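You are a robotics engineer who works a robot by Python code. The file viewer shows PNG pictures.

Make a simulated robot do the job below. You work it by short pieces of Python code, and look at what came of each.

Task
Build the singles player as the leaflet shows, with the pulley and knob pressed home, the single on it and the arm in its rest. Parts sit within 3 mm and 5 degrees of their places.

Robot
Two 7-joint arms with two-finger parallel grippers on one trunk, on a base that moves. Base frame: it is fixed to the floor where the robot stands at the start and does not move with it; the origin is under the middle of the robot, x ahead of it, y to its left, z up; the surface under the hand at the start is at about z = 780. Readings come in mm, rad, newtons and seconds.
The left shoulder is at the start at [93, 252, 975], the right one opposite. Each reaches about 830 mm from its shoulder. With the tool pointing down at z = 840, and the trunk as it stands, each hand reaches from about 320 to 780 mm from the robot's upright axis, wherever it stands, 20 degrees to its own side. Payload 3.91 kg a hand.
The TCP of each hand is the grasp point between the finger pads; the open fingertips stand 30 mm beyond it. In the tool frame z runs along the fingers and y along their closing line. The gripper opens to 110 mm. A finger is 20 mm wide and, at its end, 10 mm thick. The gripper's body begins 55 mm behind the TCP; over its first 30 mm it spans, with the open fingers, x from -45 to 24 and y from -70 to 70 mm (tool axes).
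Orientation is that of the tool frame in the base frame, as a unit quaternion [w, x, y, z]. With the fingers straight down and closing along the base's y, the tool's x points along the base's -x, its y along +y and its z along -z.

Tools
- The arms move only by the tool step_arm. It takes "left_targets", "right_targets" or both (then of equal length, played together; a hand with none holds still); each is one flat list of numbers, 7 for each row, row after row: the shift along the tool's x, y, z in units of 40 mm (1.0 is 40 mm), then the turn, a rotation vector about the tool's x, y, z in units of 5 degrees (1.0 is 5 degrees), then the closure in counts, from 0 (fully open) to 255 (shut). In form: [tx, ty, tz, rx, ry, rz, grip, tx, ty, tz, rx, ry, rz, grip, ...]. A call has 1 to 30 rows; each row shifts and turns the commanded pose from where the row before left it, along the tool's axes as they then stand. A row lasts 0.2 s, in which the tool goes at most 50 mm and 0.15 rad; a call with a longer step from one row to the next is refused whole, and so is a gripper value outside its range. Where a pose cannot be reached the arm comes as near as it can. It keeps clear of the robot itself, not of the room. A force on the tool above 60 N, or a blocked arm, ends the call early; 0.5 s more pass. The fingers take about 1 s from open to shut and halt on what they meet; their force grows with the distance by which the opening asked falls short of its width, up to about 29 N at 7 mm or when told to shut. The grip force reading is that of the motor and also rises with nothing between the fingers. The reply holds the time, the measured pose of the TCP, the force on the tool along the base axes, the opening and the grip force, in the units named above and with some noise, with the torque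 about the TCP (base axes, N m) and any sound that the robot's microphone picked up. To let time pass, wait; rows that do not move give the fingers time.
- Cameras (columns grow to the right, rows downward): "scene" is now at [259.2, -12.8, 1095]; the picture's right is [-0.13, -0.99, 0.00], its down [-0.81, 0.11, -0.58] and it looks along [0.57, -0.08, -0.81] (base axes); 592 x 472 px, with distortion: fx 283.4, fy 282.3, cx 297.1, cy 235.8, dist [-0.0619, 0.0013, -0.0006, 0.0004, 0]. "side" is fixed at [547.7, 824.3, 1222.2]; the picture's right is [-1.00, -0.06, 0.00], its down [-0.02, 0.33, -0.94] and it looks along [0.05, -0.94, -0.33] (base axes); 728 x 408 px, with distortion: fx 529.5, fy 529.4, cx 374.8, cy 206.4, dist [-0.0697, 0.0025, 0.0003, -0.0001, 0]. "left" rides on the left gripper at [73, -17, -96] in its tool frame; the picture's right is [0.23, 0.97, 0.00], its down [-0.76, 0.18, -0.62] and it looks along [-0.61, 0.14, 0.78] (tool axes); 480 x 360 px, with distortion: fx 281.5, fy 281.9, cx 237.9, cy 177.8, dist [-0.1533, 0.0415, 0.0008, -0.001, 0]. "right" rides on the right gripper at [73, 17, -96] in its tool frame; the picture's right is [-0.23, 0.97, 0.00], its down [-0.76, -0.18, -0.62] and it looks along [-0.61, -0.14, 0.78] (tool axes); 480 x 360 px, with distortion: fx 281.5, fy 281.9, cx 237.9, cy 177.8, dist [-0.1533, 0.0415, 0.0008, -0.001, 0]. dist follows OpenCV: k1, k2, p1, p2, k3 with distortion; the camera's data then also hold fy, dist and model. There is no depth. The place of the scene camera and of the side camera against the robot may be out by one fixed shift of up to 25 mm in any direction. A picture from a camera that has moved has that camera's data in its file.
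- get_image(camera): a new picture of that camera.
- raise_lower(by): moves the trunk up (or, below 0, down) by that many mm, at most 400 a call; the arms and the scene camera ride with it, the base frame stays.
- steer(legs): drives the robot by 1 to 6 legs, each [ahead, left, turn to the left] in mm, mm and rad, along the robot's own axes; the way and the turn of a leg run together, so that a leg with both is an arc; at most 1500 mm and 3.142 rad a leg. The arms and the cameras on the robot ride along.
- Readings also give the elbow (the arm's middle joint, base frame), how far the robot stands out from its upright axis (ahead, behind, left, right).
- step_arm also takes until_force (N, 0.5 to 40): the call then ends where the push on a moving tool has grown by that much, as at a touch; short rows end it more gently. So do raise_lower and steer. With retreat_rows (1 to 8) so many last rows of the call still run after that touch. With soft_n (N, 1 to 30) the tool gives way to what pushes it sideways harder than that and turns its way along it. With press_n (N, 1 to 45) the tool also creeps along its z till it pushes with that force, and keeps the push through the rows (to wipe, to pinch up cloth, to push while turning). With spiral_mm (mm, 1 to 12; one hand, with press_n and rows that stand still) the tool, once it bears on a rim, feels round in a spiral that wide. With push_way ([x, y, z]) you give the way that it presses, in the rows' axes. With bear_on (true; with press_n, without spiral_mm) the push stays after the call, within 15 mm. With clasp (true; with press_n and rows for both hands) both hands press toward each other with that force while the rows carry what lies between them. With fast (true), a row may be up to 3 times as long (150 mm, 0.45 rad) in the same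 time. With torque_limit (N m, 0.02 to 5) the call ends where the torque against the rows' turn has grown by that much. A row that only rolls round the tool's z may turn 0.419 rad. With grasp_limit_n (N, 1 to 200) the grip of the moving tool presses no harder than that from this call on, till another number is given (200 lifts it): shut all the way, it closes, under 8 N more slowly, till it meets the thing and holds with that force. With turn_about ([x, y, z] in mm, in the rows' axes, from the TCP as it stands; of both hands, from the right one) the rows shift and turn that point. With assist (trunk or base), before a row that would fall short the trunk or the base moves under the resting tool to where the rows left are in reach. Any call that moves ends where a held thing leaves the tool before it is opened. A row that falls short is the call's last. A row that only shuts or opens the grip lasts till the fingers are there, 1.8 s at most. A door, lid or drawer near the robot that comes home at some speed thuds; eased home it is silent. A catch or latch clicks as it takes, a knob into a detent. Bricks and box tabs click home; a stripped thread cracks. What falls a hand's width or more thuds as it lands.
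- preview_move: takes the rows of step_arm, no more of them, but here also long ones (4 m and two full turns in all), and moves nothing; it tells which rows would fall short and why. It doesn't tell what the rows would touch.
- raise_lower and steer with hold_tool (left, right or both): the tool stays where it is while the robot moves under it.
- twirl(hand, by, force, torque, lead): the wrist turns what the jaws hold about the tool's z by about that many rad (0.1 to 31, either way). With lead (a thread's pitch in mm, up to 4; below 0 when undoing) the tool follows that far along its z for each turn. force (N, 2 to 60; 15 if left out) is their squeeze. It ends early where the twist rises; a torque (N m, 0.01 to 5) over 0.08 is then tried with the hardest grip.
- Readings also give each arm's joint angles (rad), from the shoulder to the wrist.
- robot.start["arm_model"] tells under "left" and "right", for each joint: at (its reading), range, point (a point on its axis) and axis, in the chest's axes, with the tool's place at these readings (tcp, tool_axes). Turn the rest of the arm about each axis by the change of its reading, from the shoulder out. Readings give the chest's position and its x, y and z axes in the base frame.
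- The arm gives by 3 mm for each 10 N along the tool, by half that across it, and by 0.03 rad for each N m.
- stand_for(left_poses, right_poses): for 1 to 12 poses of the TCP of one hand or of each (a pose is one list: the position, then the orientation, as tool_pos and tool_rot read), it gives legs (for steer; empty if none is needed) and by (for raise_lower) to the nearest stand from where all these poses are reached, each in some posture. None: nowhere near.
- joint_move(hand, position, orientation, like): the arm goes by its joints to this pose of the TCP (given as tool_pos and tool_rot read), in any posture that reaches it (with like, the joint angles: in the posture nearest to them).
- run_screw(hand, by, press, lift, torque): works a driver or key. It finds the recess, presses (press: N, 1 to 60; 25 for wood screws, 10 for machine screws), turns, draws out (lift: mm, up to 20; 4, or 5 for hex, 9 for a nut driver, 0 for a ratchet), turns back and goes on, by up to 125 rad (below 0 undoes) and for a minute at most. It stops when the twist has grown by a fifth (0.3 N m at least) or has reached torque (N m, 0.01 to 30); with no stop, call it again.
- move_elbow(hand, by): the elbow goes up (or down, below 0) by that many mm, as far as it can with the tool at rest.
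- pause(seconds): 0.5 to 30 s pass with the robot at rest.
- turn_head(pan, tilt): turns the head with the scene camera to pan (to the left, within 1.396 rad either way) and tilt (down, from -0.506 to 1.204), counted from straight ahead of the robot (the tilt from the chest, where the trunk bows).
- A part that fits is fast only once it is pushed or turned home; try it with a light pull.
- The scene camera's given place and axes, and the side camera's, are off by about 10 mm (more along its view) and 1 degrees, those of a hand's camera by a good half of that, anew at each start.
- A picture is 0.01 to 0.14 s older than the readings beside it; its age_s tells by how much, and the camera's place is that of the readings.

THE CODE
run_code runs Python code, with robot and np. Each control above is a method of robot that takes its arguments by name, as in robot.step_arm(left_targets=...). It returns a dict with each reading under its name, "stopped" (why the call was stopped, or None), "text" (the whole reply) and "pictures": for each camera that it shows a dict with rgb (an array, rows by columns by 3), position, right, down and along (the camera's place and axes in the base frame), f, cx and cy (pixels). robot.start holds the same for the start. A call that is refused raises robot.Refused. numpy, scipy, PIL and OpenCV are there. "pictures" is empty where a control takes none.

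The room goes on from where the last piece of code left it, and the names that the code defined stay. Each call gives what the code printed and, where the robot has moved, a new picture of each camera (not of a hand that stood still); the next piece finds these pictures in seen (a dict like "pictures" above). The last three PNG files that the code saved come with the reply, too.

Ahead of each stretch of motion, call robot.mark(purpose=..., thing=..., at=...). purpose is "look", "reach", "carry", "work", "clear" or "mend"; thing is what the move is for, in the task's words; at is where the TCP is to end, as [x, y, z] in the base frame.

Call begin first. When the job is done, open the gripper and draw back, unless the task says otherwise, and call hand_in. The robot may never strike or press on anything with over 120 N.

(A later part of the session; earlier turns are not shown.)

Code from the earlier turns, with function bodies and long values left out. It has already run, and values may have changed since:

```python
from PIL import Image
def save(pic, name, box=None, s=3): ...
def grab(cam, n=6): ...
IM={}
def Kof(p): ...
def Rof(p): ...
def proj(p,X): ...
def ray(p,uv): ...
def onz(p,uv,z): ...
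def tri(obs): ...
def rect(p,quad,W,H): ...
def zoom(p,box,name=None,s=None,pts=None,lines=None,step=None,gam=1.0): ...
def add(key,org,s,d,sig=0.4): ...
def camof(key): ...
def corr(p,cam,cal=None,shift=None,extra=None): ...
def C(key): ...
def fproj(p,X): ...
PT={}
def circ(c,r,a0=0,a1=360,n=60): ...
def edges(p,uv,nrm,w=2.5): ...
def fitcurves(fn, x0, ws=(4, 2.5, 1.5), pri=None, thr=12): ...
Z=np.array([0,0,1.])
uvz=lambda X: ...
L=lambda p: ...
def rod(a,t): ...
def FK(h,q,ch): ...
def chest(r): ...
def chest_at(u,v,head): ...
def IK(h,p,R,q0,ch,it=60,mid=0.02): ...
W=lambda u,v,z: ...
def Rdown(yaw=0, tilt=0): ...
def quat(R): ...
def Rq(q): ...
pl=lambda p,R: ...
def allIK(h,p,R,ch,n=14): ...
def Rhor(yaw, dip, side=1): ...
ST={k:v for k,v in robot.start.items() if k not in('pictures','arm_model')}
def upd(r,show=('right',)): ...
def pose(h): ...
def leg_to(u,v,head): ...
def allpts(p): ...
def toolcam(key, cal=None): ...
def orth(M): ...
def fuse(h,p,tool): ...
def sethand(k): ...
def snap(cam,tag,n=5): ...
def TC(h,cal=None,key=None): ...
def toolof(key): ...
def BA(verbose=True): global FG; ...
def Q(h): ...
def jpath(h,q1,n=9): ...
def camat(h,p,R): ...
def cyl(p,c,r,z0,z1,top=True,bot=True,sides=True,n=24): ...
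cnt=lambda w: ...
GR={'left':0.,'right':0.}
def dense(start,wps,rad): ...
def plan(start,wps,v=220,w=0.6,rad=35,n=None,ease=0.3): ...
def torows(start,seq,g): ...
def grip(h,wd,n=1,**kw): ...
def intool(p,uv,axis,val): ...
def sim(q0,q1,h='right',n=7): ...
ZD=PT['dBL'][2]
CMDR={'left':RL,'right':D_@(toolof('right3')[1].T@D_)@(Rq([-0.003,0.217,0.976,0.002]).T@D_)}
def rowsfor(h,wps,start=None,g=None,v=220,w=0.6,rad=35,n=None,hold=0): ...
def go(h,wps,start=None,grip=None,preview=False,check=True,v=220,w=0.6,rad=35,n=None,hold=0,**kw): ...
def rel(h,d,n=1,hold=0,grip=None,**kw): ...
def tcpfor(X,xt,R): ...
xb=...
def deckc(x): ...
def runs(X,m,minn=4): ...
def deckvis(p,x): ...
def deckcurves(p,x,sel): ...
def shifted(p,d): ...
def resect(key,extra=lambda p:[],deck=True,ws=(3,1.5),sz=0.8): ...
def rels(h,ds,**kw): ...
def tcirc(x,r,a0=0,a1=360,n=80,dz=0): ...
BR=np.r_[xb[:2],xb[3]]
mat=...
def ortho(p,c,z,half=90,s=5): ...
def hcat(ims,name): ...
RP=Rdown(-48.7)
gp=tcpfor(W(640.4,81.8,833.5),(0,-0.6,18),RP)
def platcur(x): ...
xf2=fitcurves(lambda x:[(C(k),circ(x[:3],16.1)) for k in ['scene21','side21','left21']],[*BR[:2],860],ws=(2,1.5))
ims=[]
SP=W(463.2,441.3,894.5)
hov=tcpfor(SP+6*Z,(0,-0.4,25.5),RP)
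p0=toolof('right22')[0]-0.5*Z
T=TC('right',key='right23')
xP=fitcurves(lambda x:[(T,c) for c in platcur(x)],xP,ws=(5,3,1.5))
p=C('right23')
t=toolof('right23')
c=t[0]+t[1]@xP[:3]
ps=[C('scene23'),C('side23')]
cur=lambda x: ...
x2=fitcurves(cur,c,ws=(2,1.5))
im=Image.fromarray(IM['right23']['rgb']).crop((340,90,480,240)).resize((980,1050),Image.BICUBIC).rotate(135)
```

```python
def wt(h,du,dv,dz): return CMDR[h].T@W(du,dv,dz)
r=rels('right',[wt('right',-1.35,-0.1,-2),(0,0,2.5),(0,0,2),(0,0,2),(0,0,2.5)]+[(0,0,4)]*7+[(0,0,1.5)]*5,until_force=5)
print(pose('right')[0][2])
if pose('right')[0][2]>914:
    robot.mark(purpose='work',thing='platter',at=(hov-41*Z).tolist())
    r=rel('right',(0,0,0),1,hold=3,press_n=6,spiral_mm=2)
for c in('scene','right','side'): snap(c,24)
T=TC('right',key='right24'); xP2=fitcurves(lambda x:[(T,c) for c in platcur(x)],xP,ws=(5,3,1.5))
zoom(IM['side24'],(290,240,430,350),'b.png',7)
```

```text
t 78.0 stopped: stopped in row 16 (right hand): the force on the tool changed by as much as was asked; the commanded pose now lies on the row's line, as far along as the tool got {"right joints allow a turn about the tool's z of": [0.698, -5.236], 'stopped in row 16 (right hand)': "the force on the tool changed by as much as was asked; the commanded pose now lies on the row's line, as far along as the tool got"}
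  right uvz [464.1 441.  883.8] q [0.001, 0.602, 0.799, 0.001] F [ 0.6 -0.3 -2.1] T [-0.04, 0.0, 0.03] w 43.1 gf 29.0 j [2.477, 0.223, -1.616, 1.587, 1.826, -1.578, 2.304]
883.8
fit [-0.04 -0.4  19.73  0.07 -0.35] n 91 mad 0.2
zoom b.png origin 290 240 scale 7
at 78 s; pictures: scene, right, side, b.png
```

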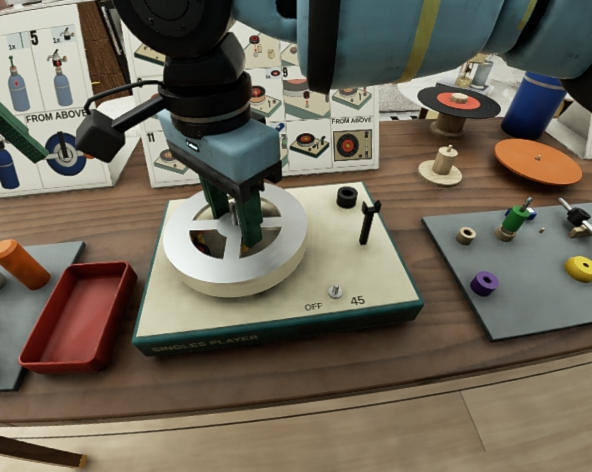

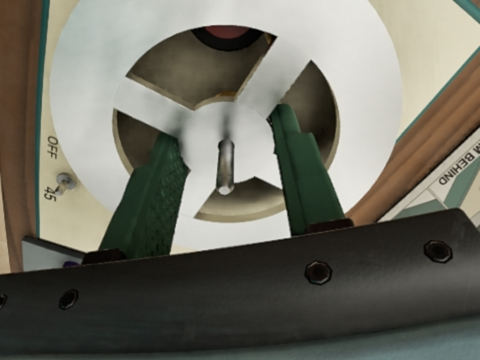

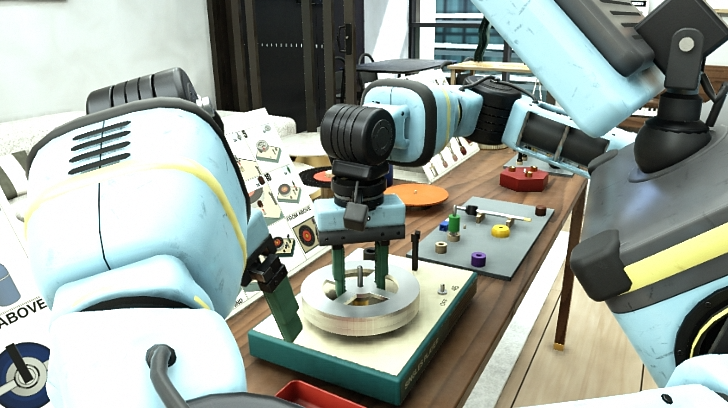

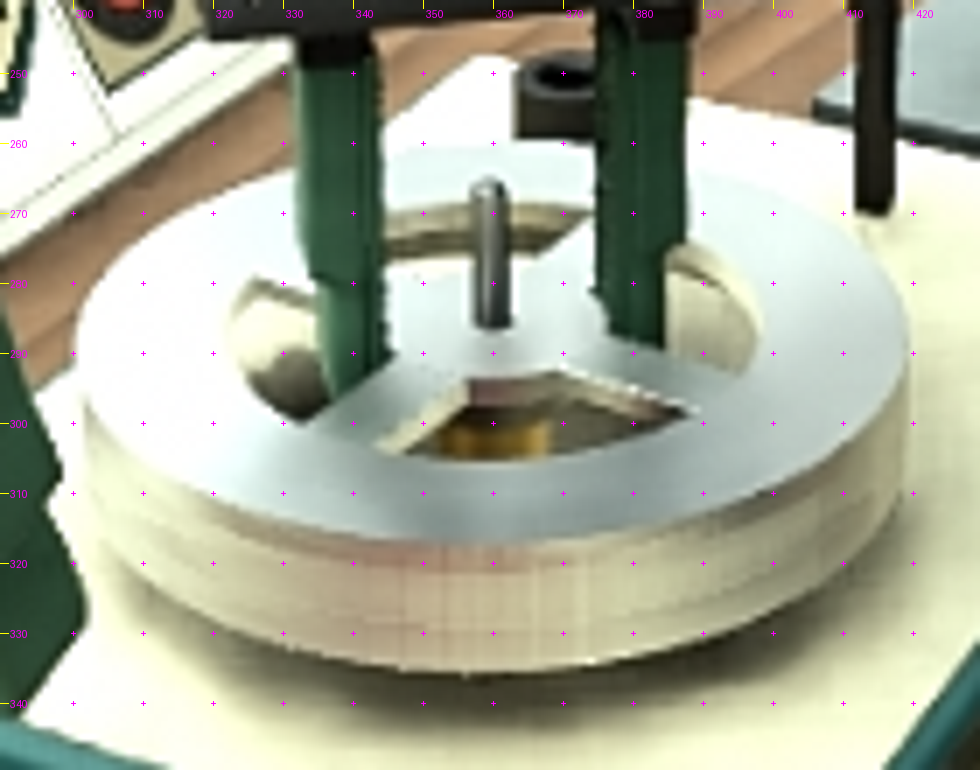

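```python
def clasp_poses(c,phi,th=8,gap=0,w=60,R=78.3,dz=5.5):
    # c: centre of the mat's underside; inner fingertip corner dz below it
    out={}
    for h,yaw in(('left',-90+phi),('right',90+phi)):
        Rr=Rdown(yaw,th); e=Rdown(yaw,0)[:,0]   # outward
        contact=np.array(c,float)+e*(np.sqrt(R*R-(w/2)**2)+gap)
        out[h]=(contact-Rr@np.array([-9.9,0,30-dz]),Rr)
    return out
MC=W(632.6,-110.3,803.3)
res_=[]
for st in [(40,120,-40),(40,60,-35),(30,30,-25),(60,160,-50),(60,200,-55),(20,80,-40),(40,150,-45),(60,100,-35)]:
    for phi in(-15,):
        ch=chest_at(*st); o=[]
        for dzz in(0,125):
            cp=clasp_poses(MC+dzz*Z,phi)
            for h,q0 in(('left',[2.43,0.5,-1.5,1.6,-1.2,1.6,2.5]),('right',[2.4,0.8,-1.5,1.5,1.7,-1.65,-0.3])):
                q,ep,er,mg=IK(h,*cp[h],q0,ch,80); o.append((h,q.round(2),round(ep,1),round(mg,2),uvz(FK(h,q,ch)[2][3])[0]))
        print(st,phi)
        for a in o: print('   ',*a)
# gripper body width
for k,uv in (('right rail',[(C('scene23'),np.array([261,187.])),]),):
    pass
t=toolof('right19'); p=C('scene19')
box=lambda x0,x1,y,z:[t[0]+t[1]@np.array(a) for a in[(x0,-y,z),(x1,-y,z),(x1,y,z),(x0,y,z),(x0,-y,z)]]
zoom(p,(80,0,320,200),'a.png',5,lines=[fproj(p,np.array(box(-24,24,60,-55)))],gam=.6)
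t=toolof('right23'); p=C('side23')
zoom(p,(280,50,560,290),'b.png',4,lines=[fproj(p,np.array(box(-24,24,60,-55))),fproj(p,np.array(box(-45,45,45,-190)))],gam=.8)
```

```text
(40, 120, -40) -15
    left [ 2.32  0.15 -1.62  1.09 -1.38  1.47  2.5 ] 0.0 0.5 [ 521.3  272.7 1007.5]
    right [ 2.23  0.49 -1.47  1.31  1.65 -1.57 -0.75] 0.0 0.43 [ 328.1 -353.8  982.4]
    left [ 2.53  0.09 -1.61  0.92 -1.22  1.64  2.43] 0.0 0.36 [ 502.3  254.8 1077.1]
    right [ 2.45  0.43 -1.46  1.17  1.79 -1.75 -0.78] 0.0 0.26 [ 331.2 -334.6 1052.3]
(40, 60, -35) -15
    left [ 2.32  0.18 -1.62  1.15 -1.38  1.47  2.45] 0.0 0.53 [ 507.1  265.  1008. ]
    right [ 2.23  0.55 -1.47  1.46  1.64 -1.56 -0.57] 0.0 0.45 [ 357.7 -402.1  982. ]
    left [ 2.53  0.12 -1.6   1.   -1.21  1.64  2.39] 0.0 0.36 [ 490.4  247.4 1078.4]
    right [ 2.45  0.49 -1.45  1.33  1.8  -1.73 -0.59] 0.0 0.28 [ 359.1 -385.  1051.2]
(30, 30, -25) -15
    left [ 2.3  -0.08 -1.6   0.83 -1.37  1.52  2.23] 0.0 0.32 [ 451.3  223.5 1002.7]
    right [ 2.22  0.77 -1.45  1.64  1.64 -1.56 -0.44] 0.0 0.45 [ 383.7 -432.   978.4]
    left [ 2.51 -0.19 -1.57  0.59 -1.25  1.71  2.12] 0.0 0.22 [ 431.1  190.6 1068.9]
    right [ 2.46  0.71 -1.43  1.51  1.8  -1.75 -0.45] 0.0 0.26 [ 386.9 -416.3 1043.5]
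(60, 160, -50) -15
    left [ 2.33  0.36 -1.63  1.33 -1.4   1.45  2.7 ] 0.0 0.3 [ 579.   295.2 1010.2]
    right [ 2.24  0.28 -1.47  1.1   1.65 -1.59 -0.92] 0.0 0.42 [ 308.6 -304.   984.2]
    left [ 2.56  0.31 -1.63  1.19 -1.22  1.61  2.64] 0.0 0.36 [ 560.9  284.  1082.2]
    right [ 2.45  0.21 -1.45  0.93  1.78 -1.76 -0.97] 0.0 0.25 [ 313.1 -280.2 1055.3]
(60, 200, -55) -15
    left [ 2.33  0.39 -1.64  1.31 -1.41  1.45  2.74] 0.0 0.26 [ 591.   298.3 1009.3]
    right [ 2.23  0.13 -1.45  0.83  1.63 -1.61 -1.12] 0.0 0.39 [ 297.4 -243.1  984.7]
    left [ 2.56  0.33 -1.64  1.16 -1.23  1.61  2.68] 0.0 0.32 [ 572.4  287.6 1081.1]
    right [ 2.45  0.02 -1.42  0.58  1.7  -1.8  -1.21] 0.0 0.21 [ 306.8 -206.3 1055.4]
(20, 80, -40) -15
    left [ 2.31  0.25 -1.62  1.13 -1.39  1.48  2.45] 0.0 0.53 [ 506.3  264.5 1005.9]
    right [ 2.23  0.37 -1.47  1.21  1.64 -1.57 -0.73] 0.0 0.44 [ 331.2 -360.1  983.1]
    left [ 2.53  0.18 -1.61  0.96 -1.23  1.66  2.38] 0.0 0.35 [ 489.7  246.2 1075.6]
    right [ 2.45  0.3  -1.45  1.06  1.78 -1.74 -0.77] 0.0 0.26 [ 332.5 -338.8 1054. ]
(40, 150, -45) -15
    left [ 2.32  0.21 -1.63  1.12 -1.39  1.47  2.56] 0.0 0.44 [ 538.1  280.7 1007.7]
    right [ 2.23  0.37 -1.47  1.13  1.65 -1.59 -0.88] 0.0 0.42 [ 312.1 -314.9  983.3]
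    left [ 2.53  0.15 -1.62  0.96 -1.23  1.64  2.49] 0.0 0.37 [ 519.   264.5 1077.6]
    right [ 2.45  0.3  -1.46  0.97  1.77 -1.76 -0.93] 0.0 0.25 [ 316.3 -292.1 1054. ]
(60, 100, -35) -15
    left [ 2.33  0.09 -1.63  1.12 -1.37  1.46  2.51] 0.0 0.49 [ 523.   273.6 1009.6]
    right [ 2.22  0.67 -1.47  1.55  1.65 -1.57 -0.6 ] 0.0 0.44 [ 351.7 -393.5  980.5]
    left [ 2.54  0.03 -1.6   0.96 -1.2   1.63  2.44] 0.0 0.37 [ 504.   256.6 1080.1]
    right [ 2.46  0.61 -1.45  1.42  1.82 -1.74 -0.62] 0.0 0.26 [ 355.5 -377.5 1047.8]
zoom a.png origin 80 0 scale 5
zoom b.png origin 280 50 scale 4
at 78 s; pictures: a.png, b.png
```

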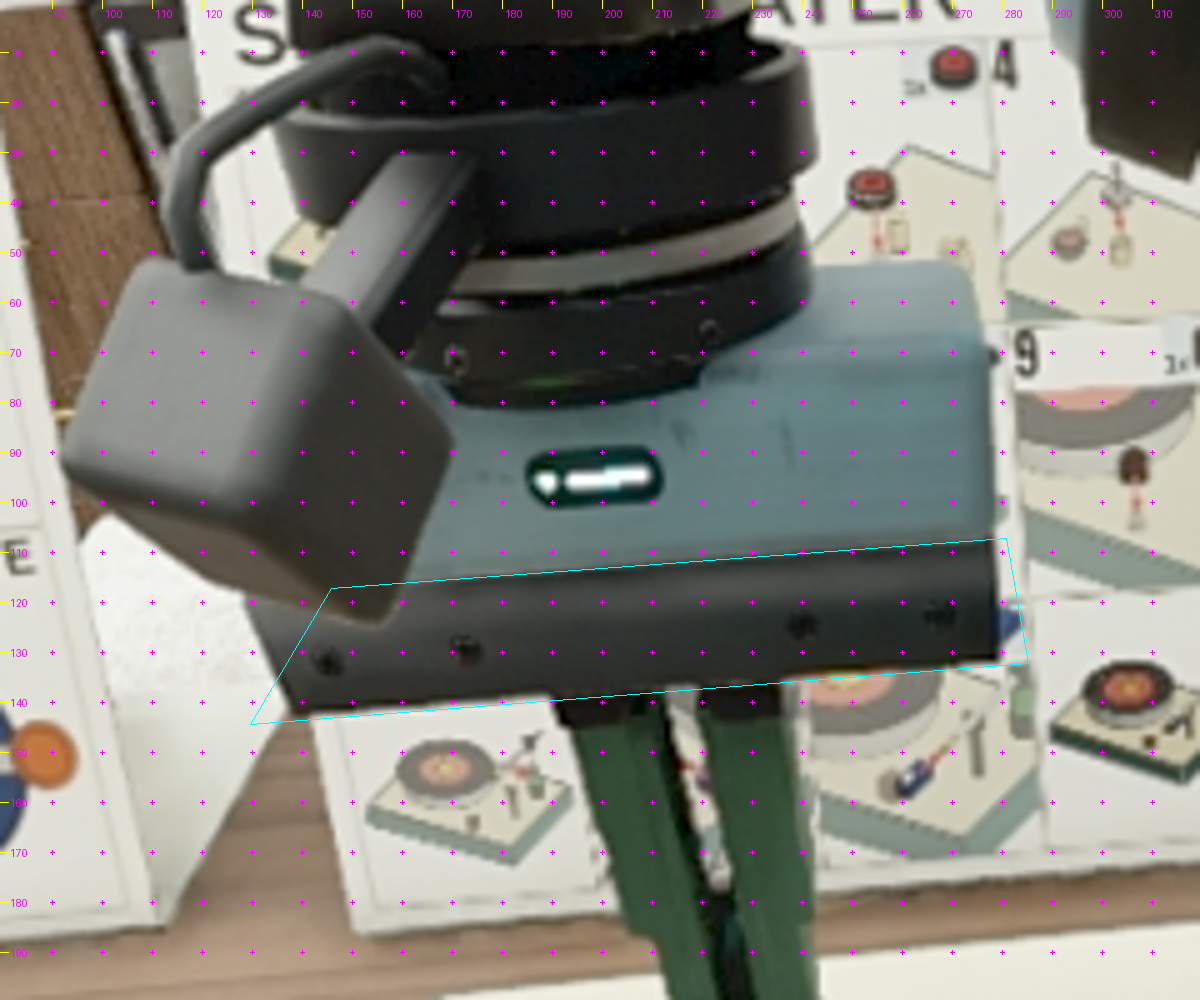

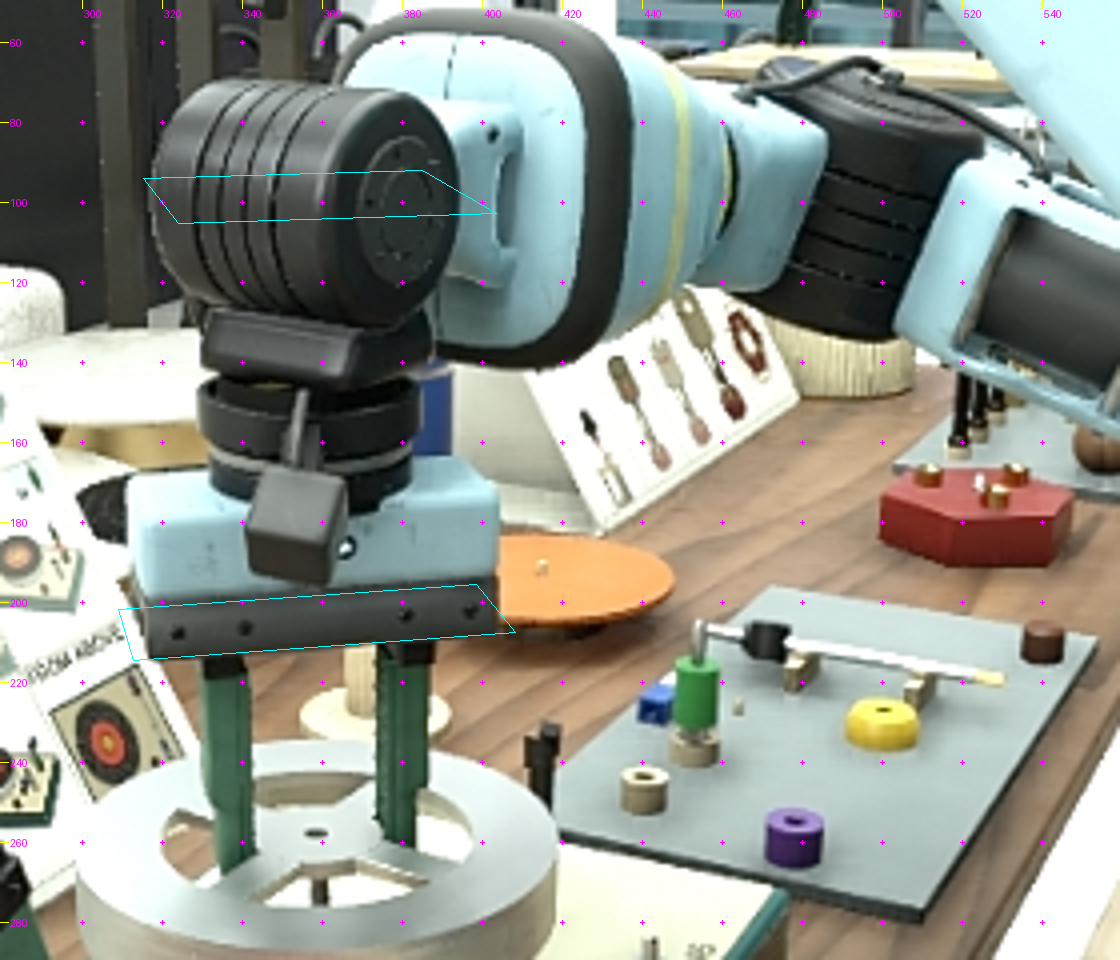

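```python
def go2(wps,start=None,grip=None,preview=False,n=None,v=200,w=0.6,rad=35,hold=0,check=True,**kw):
    start=start or {}
    if n is None: n=max(len(rowsfor(h,wps[h],start.get(h),None,v,w,rad)[1]) for h in wps)
    o={h:rowsfor(h,wps[h],start.get(h),None if grip is None else cnt(grip),v,w,rad,n,hold) for h in wps}
    a={h+'_targets':o[h][0] for h in wps}
    if check or preview:
        tx=robot.preview_move(**a)['text']
        if preview or 'every row' not in tx: print(n,'rows:',tx)
        if preview: return
        assert 'every row' in tx
    r=robot.step_arm(**a,**kw)
    for h in wps: GR[h]=o[h][0][-1]; CMDR[h]=o[h][1][-1][1]
    return upd(r,('left','right'))
cp=clasp_poses(W(470,441,935),5,gap=14)
p0=toolof('right24')[0]
wps={'right':[(np.r_[p0[:2],945],RP),cp['right']],'left':[cp['left']]}
go2(wps,start={'right':p0},grip=60,w=0.7,rad=15,preview=True)
print({h:uvz(cp[h][0]) for h in cp})
robot.mark(purpose='clear',thing='platter',at=cp['right'][0].tolist())
r=grip('right',60)
robot.mark(purpose='reach',thing='mat',at=clasp_poses(MC,-15)['right'][0].tolist())
r=go2(wps,start={'right':p0},grip=60,w=0.7,rad=15)
for c in('scene','right','left','side'): snap(c,25)
```

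```text
23 rows: every row is in reach
{'left': array([[461.3, 540.2, 957.9]]), 'right': array([[478.7, 341.8, 957.9]])}
t 78.6 stopped: None {'left_mean force': [-0.13, -0.13, -0.22], 'right_mean force': [-0.1, -0.35, -1.12], "right joints allow a turn about the tool's z of": [0.698, -5.236]}
  right uvz [464.2 441.1 883.9] q [0.001, 0.602, 0.799, 0.001] F [-0.7 -0.7 -0.3] T [0.02, -0.01, 0.0] w 60.2 gf 0.0 j [2.477, 0.223, -1.616, 1.587, 1.826, -1.578, 2.302]
t 83.6 stopped: None {"left joints allow a turn about the tool's z of": [5.76, -0.175], "right joints allow a turn about the tool's z of": [3.491, -2.618]}
  left uvz [461.2 540.4 956.8] q [0.041, 0.819, 0.57, -0.056] F [-0.6 -0.7  1.5] T [-0.01, -0.02, 0.03] w 60.3 gf 0.1 j [2.503, 0.522, -1.454, 1.693, -1.239, 1.663, 2.789]
  right uvz [476.2 342.1 957.6] q [0.058, -0.573, 0.817, 0.038] F [ 0.4 -0.4 -0.6] T [0.02, 0.02, -0.03] w 60.2 gf 0.1 j [2.381, 0.517, -1.285, 1.707, 1.815, -1.778, -0.312]
at 84 s; pictures: scene, right, left, side
```

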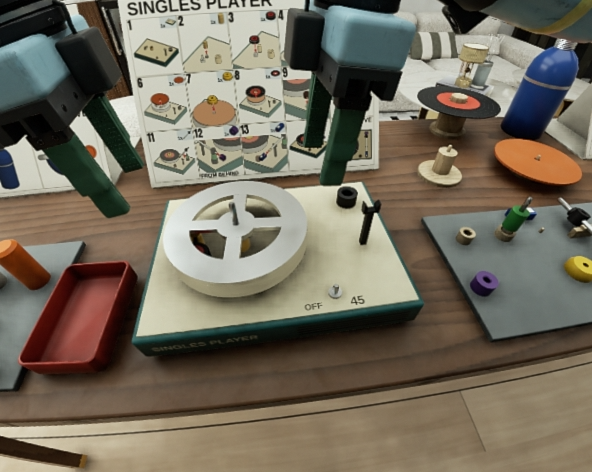

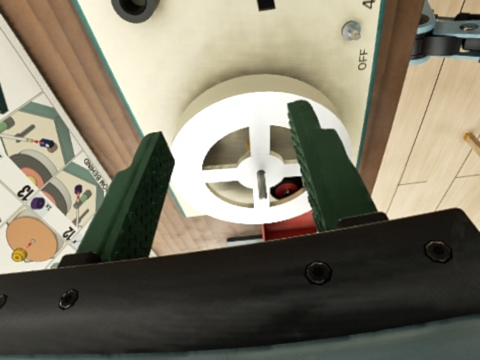

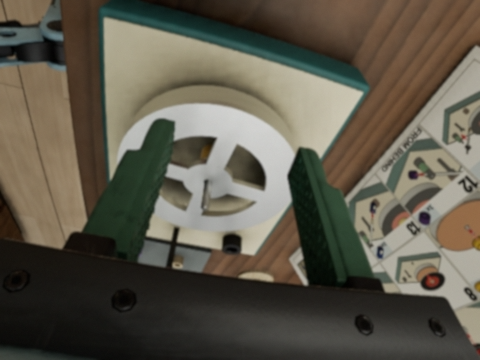

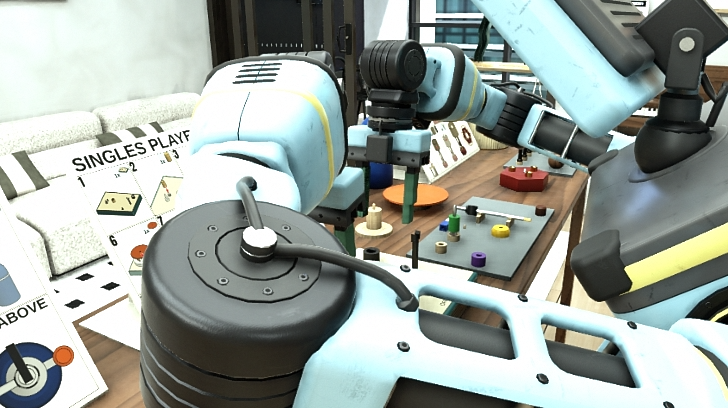

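```python
def leg_to(u,v,head):
    cp_,cR=chest(ST); h=np.arctan2(-cR[0,1],cR[1,1]); x,y,_=ST['robot x, y, heading']; th=np.radians(head)-h
    d=rod(Z,-(h+th/2))@(W(u,v,0)-np.array([x,y,0]))/np.sinc(th/2/np.pi)
    return [float(d[0]),float(d[1]),float(th)]
print(uvz(ST['left_elbow']),uvz(ST['right_elbow']))
lg=leg_to(40,120,-40); print(lg)
robot.mark(purpose='reach',thing='mat',at=clasp_poses(MC,-15)['right'][0].tolist())
r=upd(robot.steer(legs=[lg]),('left','right')); print(ST['robot x, y, heading'],uvz(ST['left_elbow']),uvz(ST['right_elbow']))
for c in('scene','right','left','side'): snap(c,26)
p=C('right25'); zoom(p,(80,0,420,250),'a.png',4,pts=np.r_[allpts(p),fproj(p,SP)],lines=[fproj(p,circ([*SP[:2],864],80.4))])
p=C('left25'); zoom(p,(80,0,400,270),'b.png',4,pts=np.r_[allpts(p),fproj(p,SP)],lines=[fproj(p,circ([*SP[:2],864],80.4))])
```

```text
[[ 306.   823.3 1066.9]] [[ 384.2   45.  1038.4]]
[104.50276306909177, -269.514933057503, -0.35183843517579716]
t 86.8 stopped: None {}
  left uvz [560.8  88.7 957. ] q [0.031, 0.906, 0.418, -0.062] F [-0.5  0.3 -0.4] T [0.0, -0.01, 0.01] w 60.3 gf 0.3 j [2.503, 0.522, -1.454, 1.693, -1.239, 1.663, 2.789]
  right uvz [ 506.1 -103.3  958.7] q [0.063, -0.42, 0.905, 0.028] F [-0.1 -0.  -0.2] T [0.01, -0.04, 0.05] w 60.2 gf 0.1 j [2.381, 0.517, -1.285, 1.707, 1.815, -1.778, -0.311]
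[91.4, 102.4, -0.7] [[ 510.4  407.4 1068.8]] [[ 311.6 -349.7 1038.6]]
zoom a.png origin 80 0 scale 4
zoom b.png origin 80 0 scale 4
at 87 s; pictures: scene, right, left, side, a.png, b.png
```

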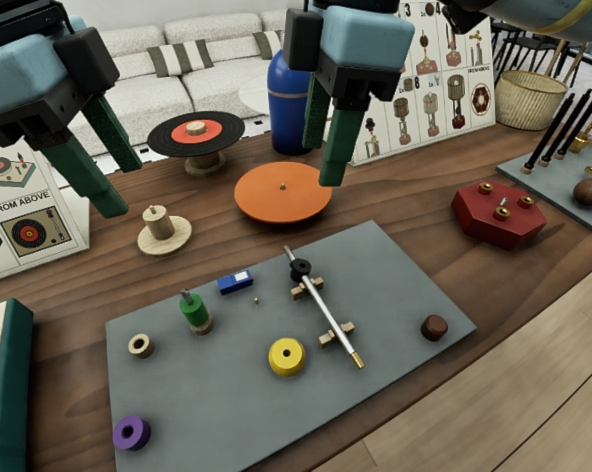

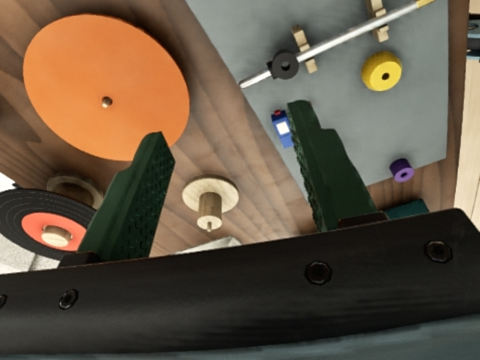

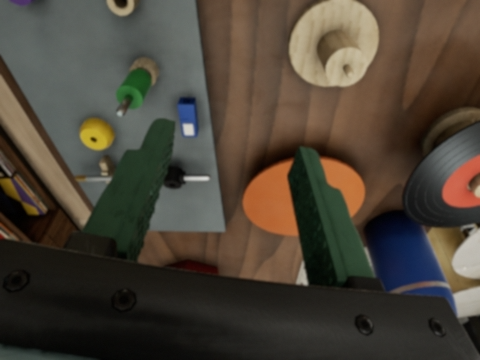

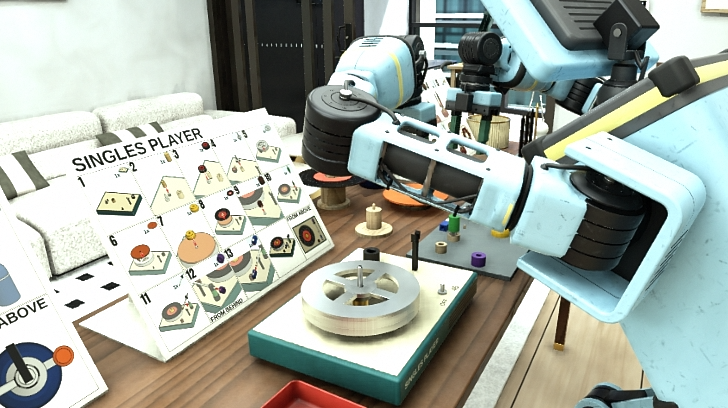

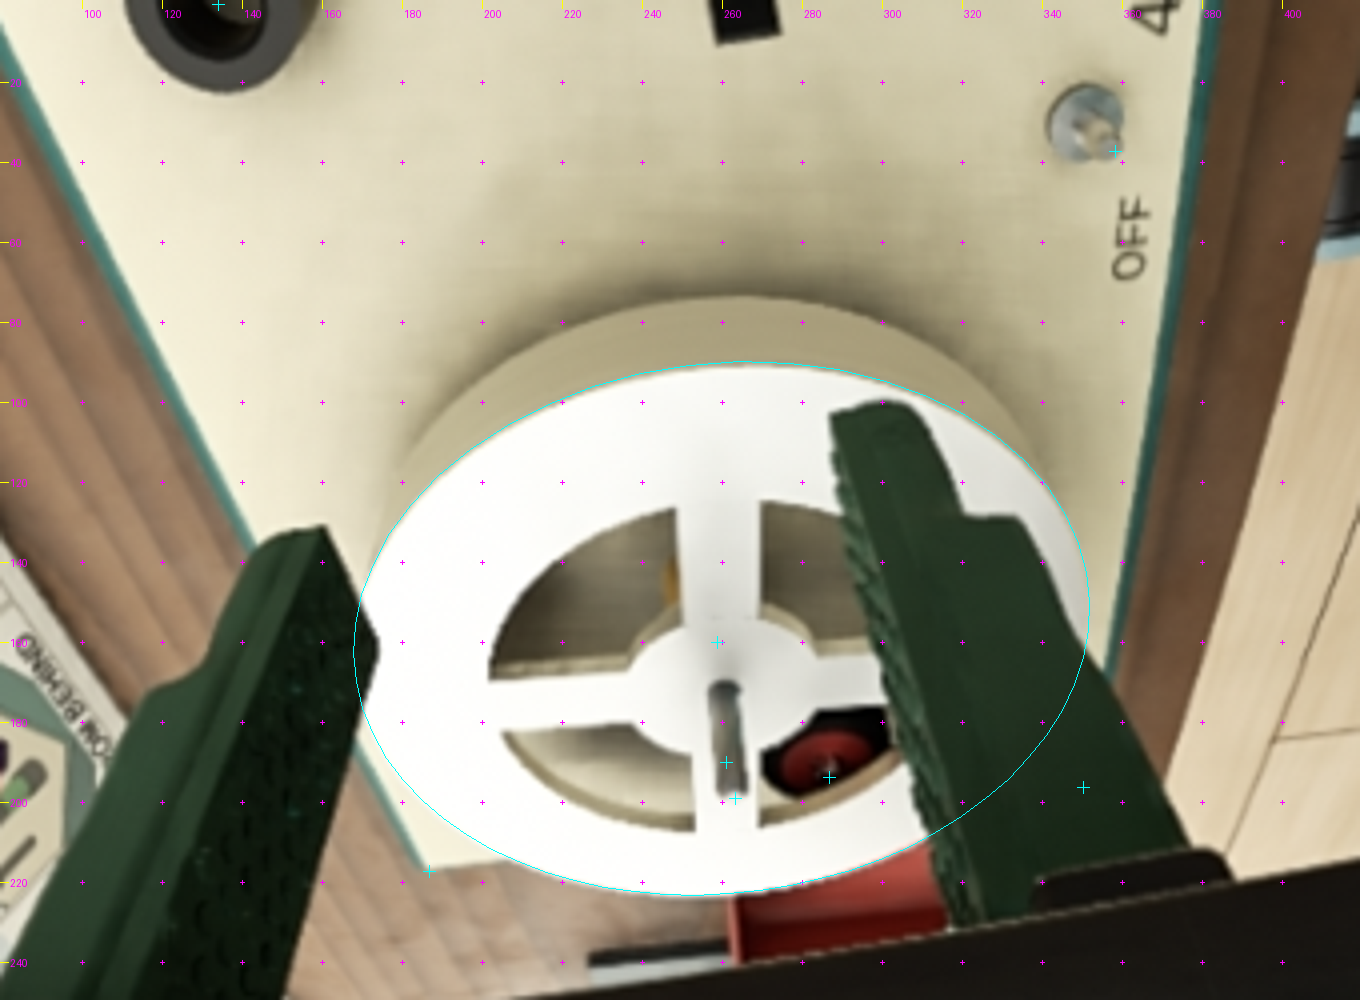

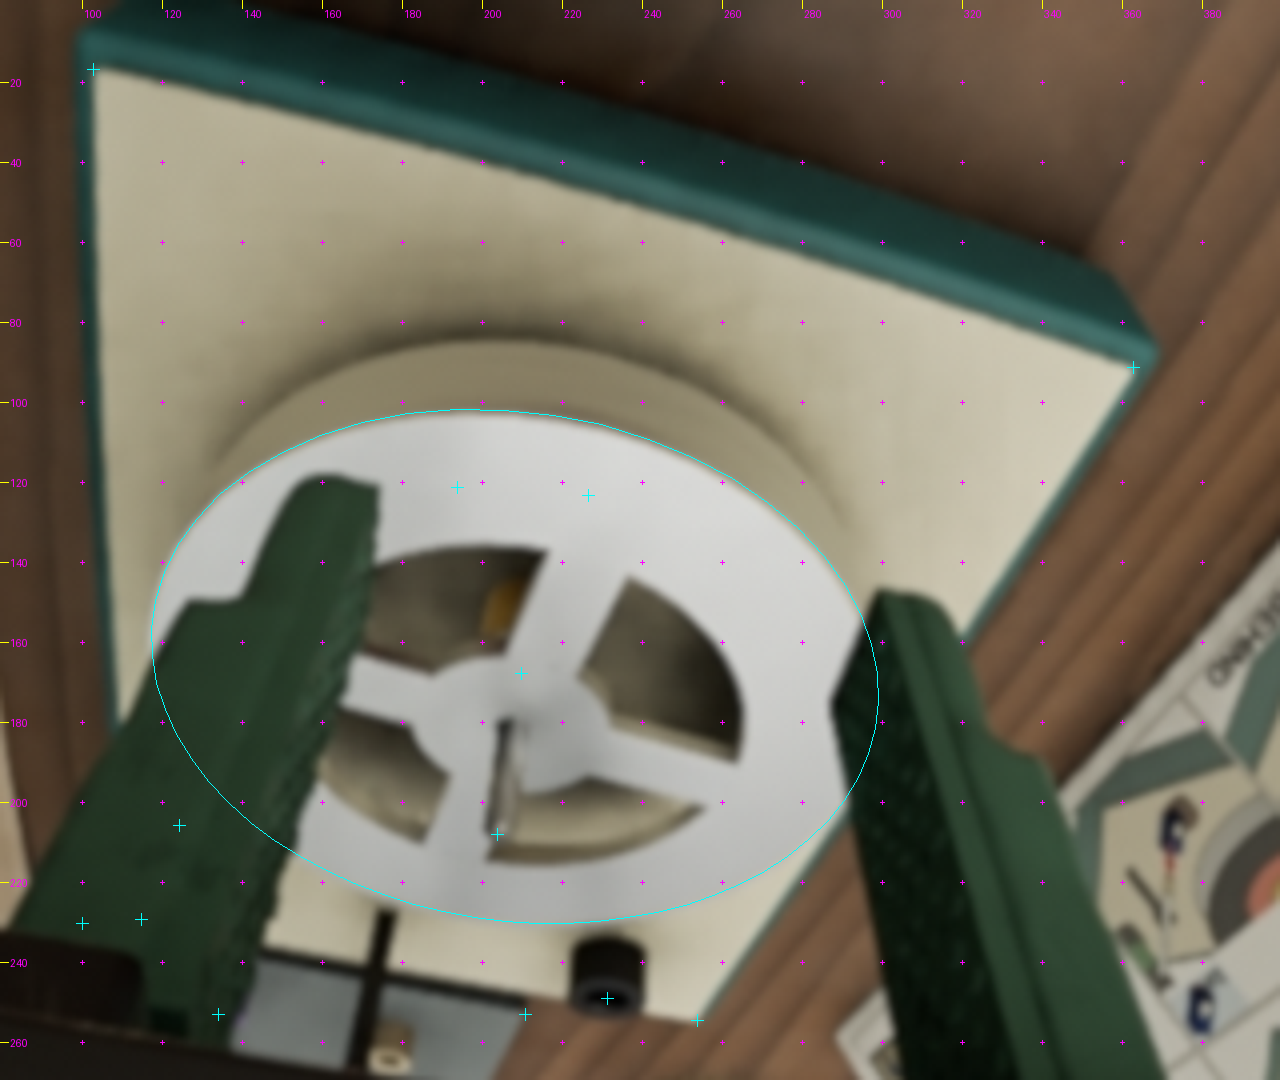

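```python
ks=['scene0','right0','side0','scene2','scene26','right26']
mat=fitcurves(lambda x:[(C(k),circ(x[:3],x[3])) for k in ks],mat); print('mat',uvz(mat[:3]))
rec=fitcurves(lambda x:[(C(k),circ(x[:3],x[3])) for k in ks[:5]]+[(C(k),circ(x[:3],x[4])) for k in ks[:5]],[*PT['recpeg'][:2],849,87.5,45.5]); print('rec',uvz(rec[:3]),uvz(PT['recpeg']))
bot=fitcurves(lambda x:sum([cyl(C(k),x[:2],x[2],782,940,top=False) for k in ['scene26','side0','scene2']],[]),[*W(795,-210,0)[:2],45],ws=(8,4,2)); print('bottle',uvz([*bot[:2],0]))
p=C('scene26'); zoom(p,(120,30,380,260),'a.png',5,pts=allpts(p),lines=[fproj(p,circ(mat[:3],mat[3])),fproj(p,circ(mat[:3]-3*Z,mat[3],60,200)),fproj(p,circ(rec[:3],rec[3]))]+[fproj(p,o) for _,o in cyl(p,bot,bot[2],782,940)])
p=C('right26'); zoom(p,(0,0,480,270),'b.png',3,pts=allpts(p),lines=[fproj(p,circ(mat[:3],mat[3]))])
p=C('left26'); zoom(p,(0,0,480,270),'c.png',3,pts=allpts(p),lines=[fproj(p,circ(mat[:3],mat[3]))])
```

```text
fit [ 526.81 -367.19  806.5    78.27] n 342 mad 0.11
mat [[ 632.6 -110.2  806.5]]
fit [ 724.42 -361.06  848.8    87.54   45.41] n 584 mad 0.29
rec [[809.1 -21.1 848.8]] [[809.  -20.9 858.5]]
fit [ 630.53 -521.29   45.9 ] n 126 mad 0.52
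bottle [[ 791.8 -206.     0. ]]
zoom a.png origin 120 30 scale 5
zoom b.png origin 0 0 scale 3
zoom c.png origin 0 0 scale 3
at 87 s; pictures: a.png, b.png, c.png
```

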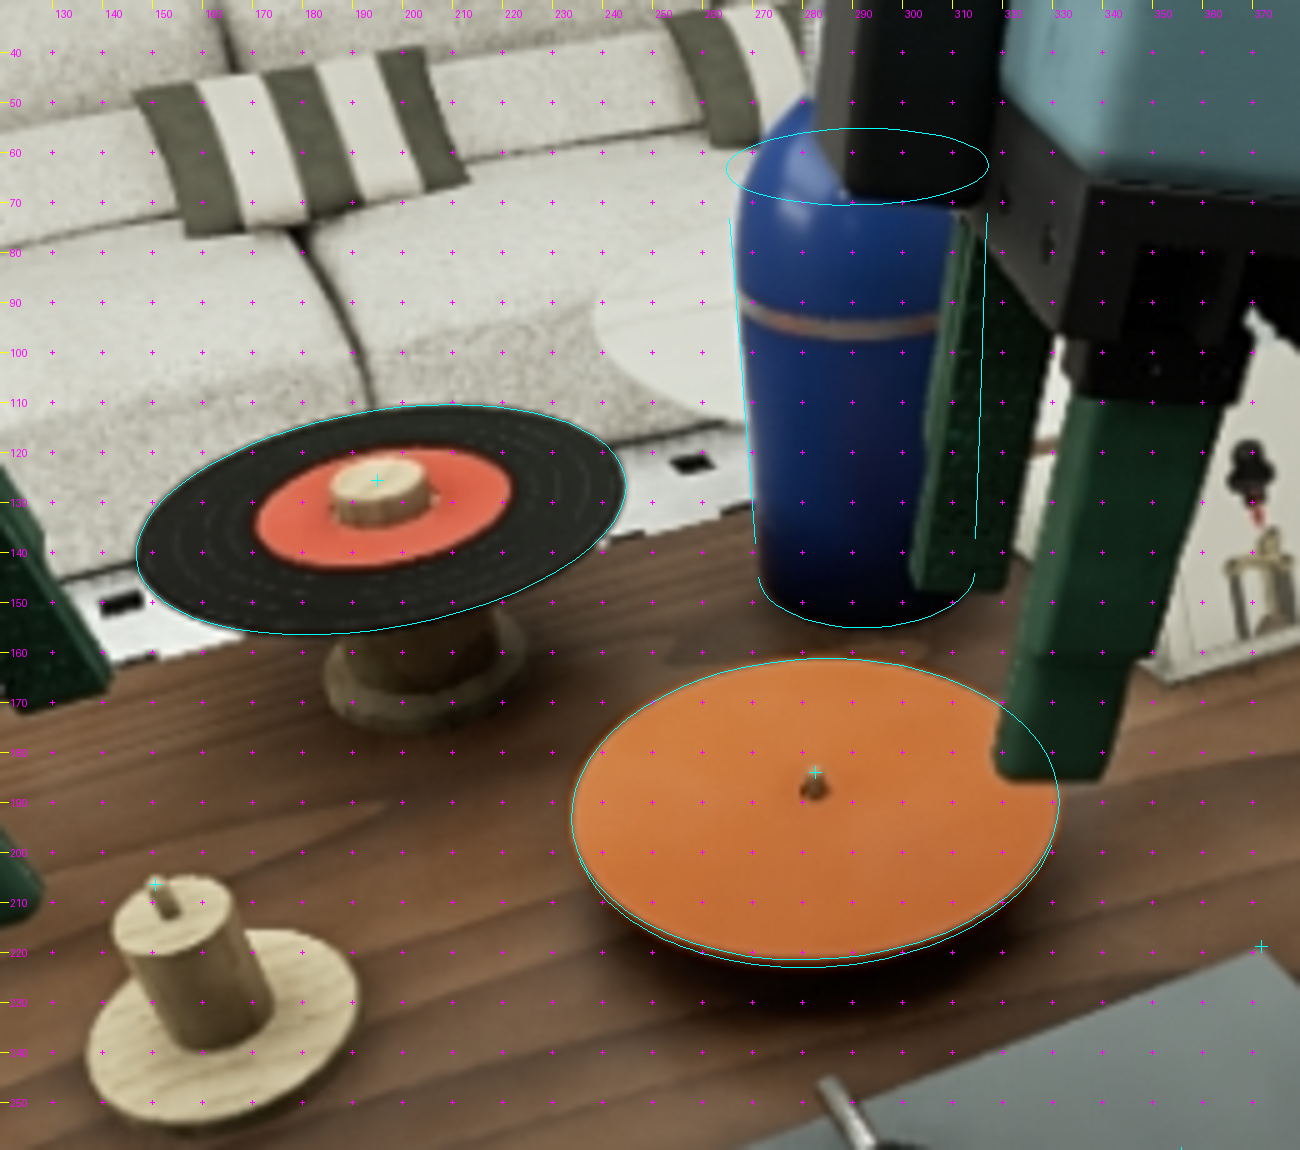

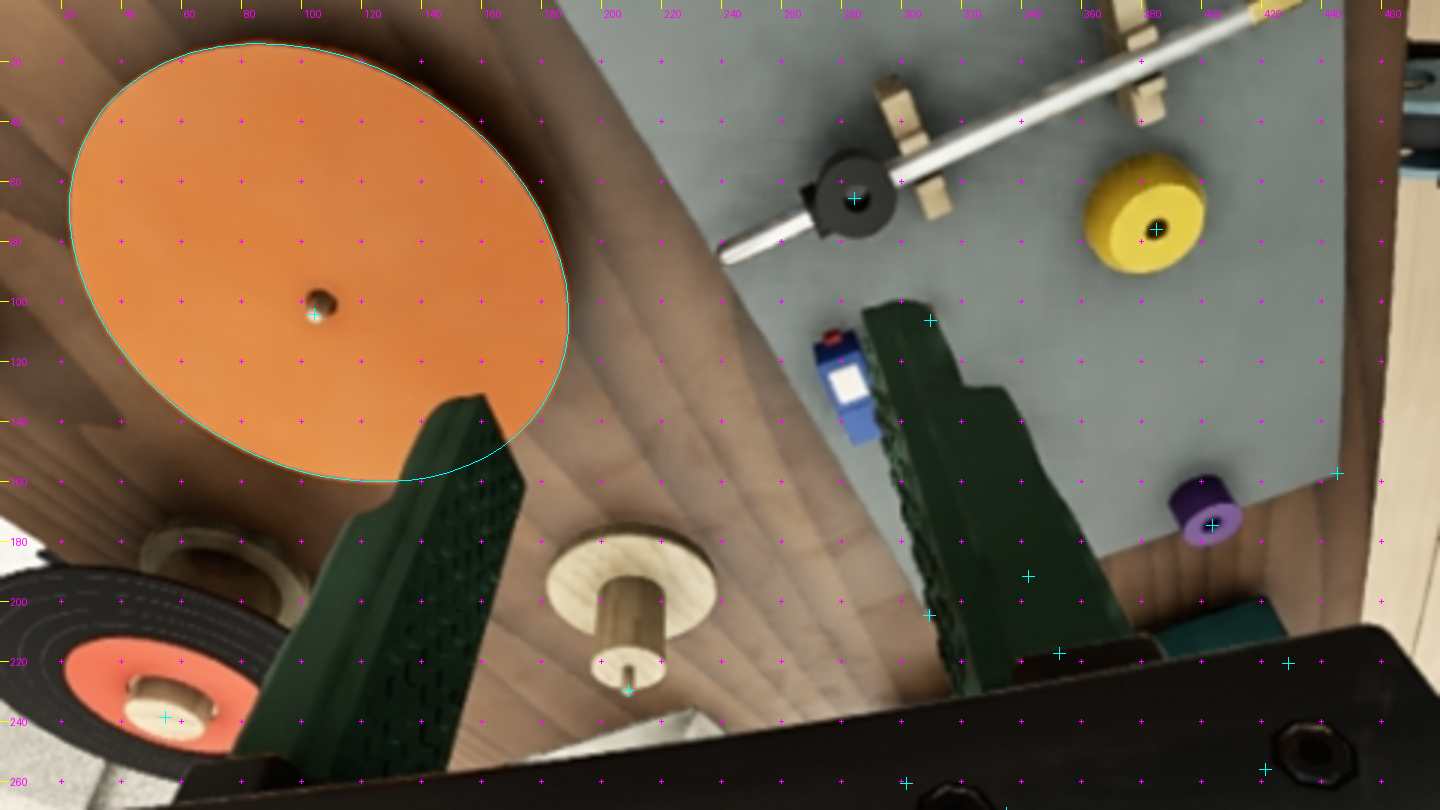

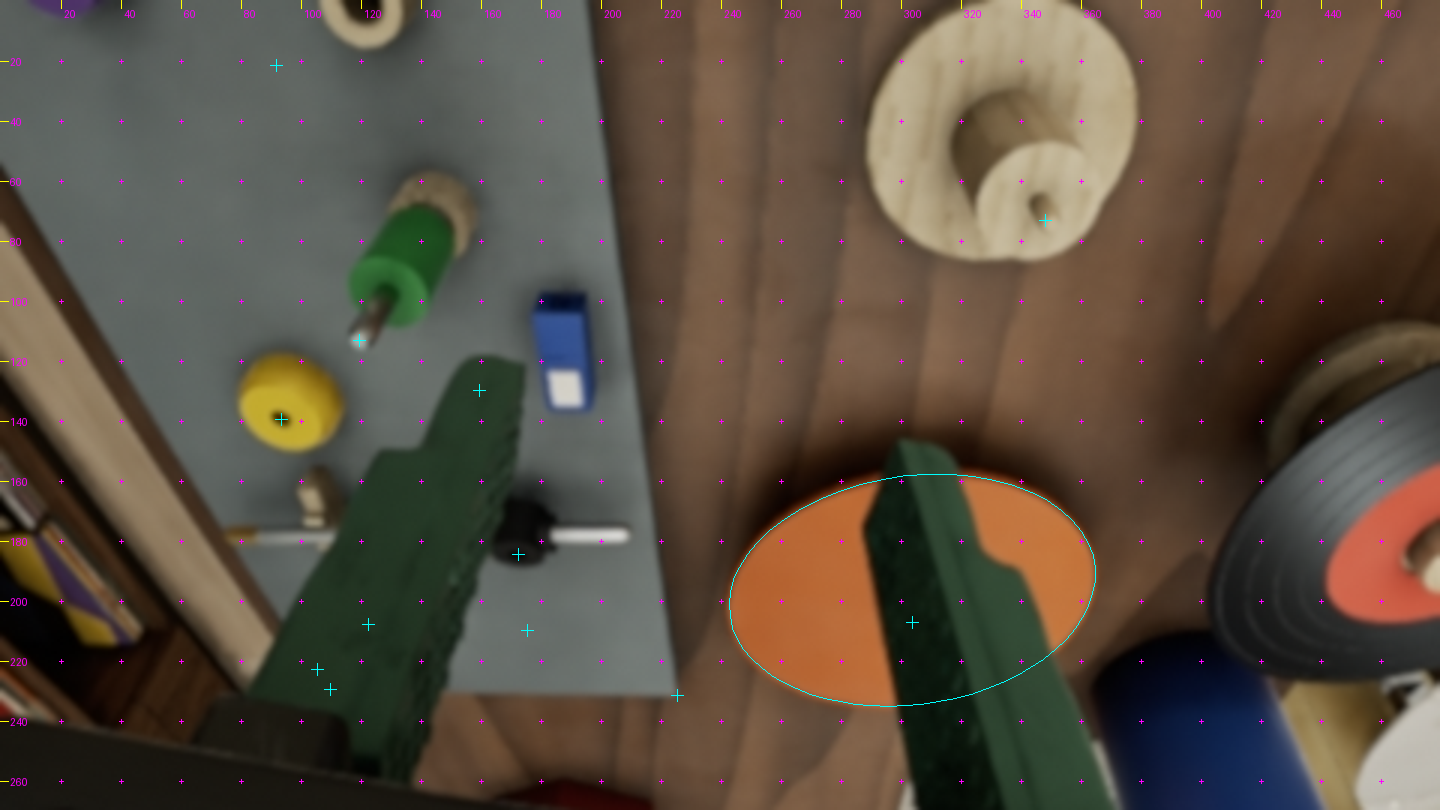

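```python
for h in('left','right'): CMDR[h]=toolof(h+'26')[1]
MC=np.r_[mat[:2],mat[2]-3]
hi=clasp_poses(MC+95*Z,-13,gap=9); lo=clasp_poses(MC,-13,gap=6,dz=6)
robot.mark(purpose='reach',thing='mat',at=lo['right'][0].tolist())
r=go2({h:[hi[h],lo[h]] for h in hi},start={h:toolof(h+'26')[0] for h in hi},v=160,rad=40)
print({h:uvz(lo[h][0]) for h in lo},uvz(ST['left_elbow']),uvz(ST['right_elbow']))
for c in('scene','right','left','side'): snap(c,27)
def matcur(x): return [tcirc(x,78.27,-14,14,16),tcirc(x,78.27,48,62,10),tcirc(x,78.27,-62,-48,10)]
for h,nm in(('right','a.png'),('left','b.png')):
    t=toolof(h+'27'); p=C(h+'27'); print(h,uvz(t[0]),'mat top centre in tool',t[1].T@(mat[:3]-t[0]))
    zoom(p,(0,0,480,270),nm,3,lines=[fproj(p,circ(mat[:3],mat[3]))],pts=allpts(p))
```

```text
t 89.3 stopped: None {"left joints allow a turn about the tool's z of": [5.411, -0.524], "right joints allow a turn about the tool's z of": [3.84, -2.094]}
  left uvz [652.7 -21.7 826.8] q [0.028, 0.897, 0.437, -0.061] F [-0.4 -0.1 -0.3] T [-0.02, 0.02, -0.01] w 60.3 gf 0.0 j [2.281, 0.147, -1.581, 1.089, -1.431, 1.491, 2.548]
  right uvz [ 612.  -200.   826.5] q [0.061, -0.437, 0.897, 0.032] F [ 0.1  0.7 -0.1] T [0.01, 0.0, -0.03] w 60.2 gf 0.1 j [2.159, 0.489, -1.37, 1.269, 1.578, -1.632, -0.827]
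{'left': array([[653.2, -21. , 825.9]]), 'right': array([[ 612.1, -199.3,  825.9]])} [[ 521.6  279.9 1001.2]] [[ 328.  -345.7  967.2]]
right [[ 612.5 -200.   826. ]] mat top centre in tool [-88.56393143   0.60224545  31.97724775]
zoom a.png origin 0 0 scale 3
left [[652.6 -21.5 826.3]] mat top centre in tool [-87.4283935    0.52017489  31.87550412]
zoom b.png origin 0 0 scale 3
at 89 s; pictures: scene, right, left, side, a.png, b.png
```

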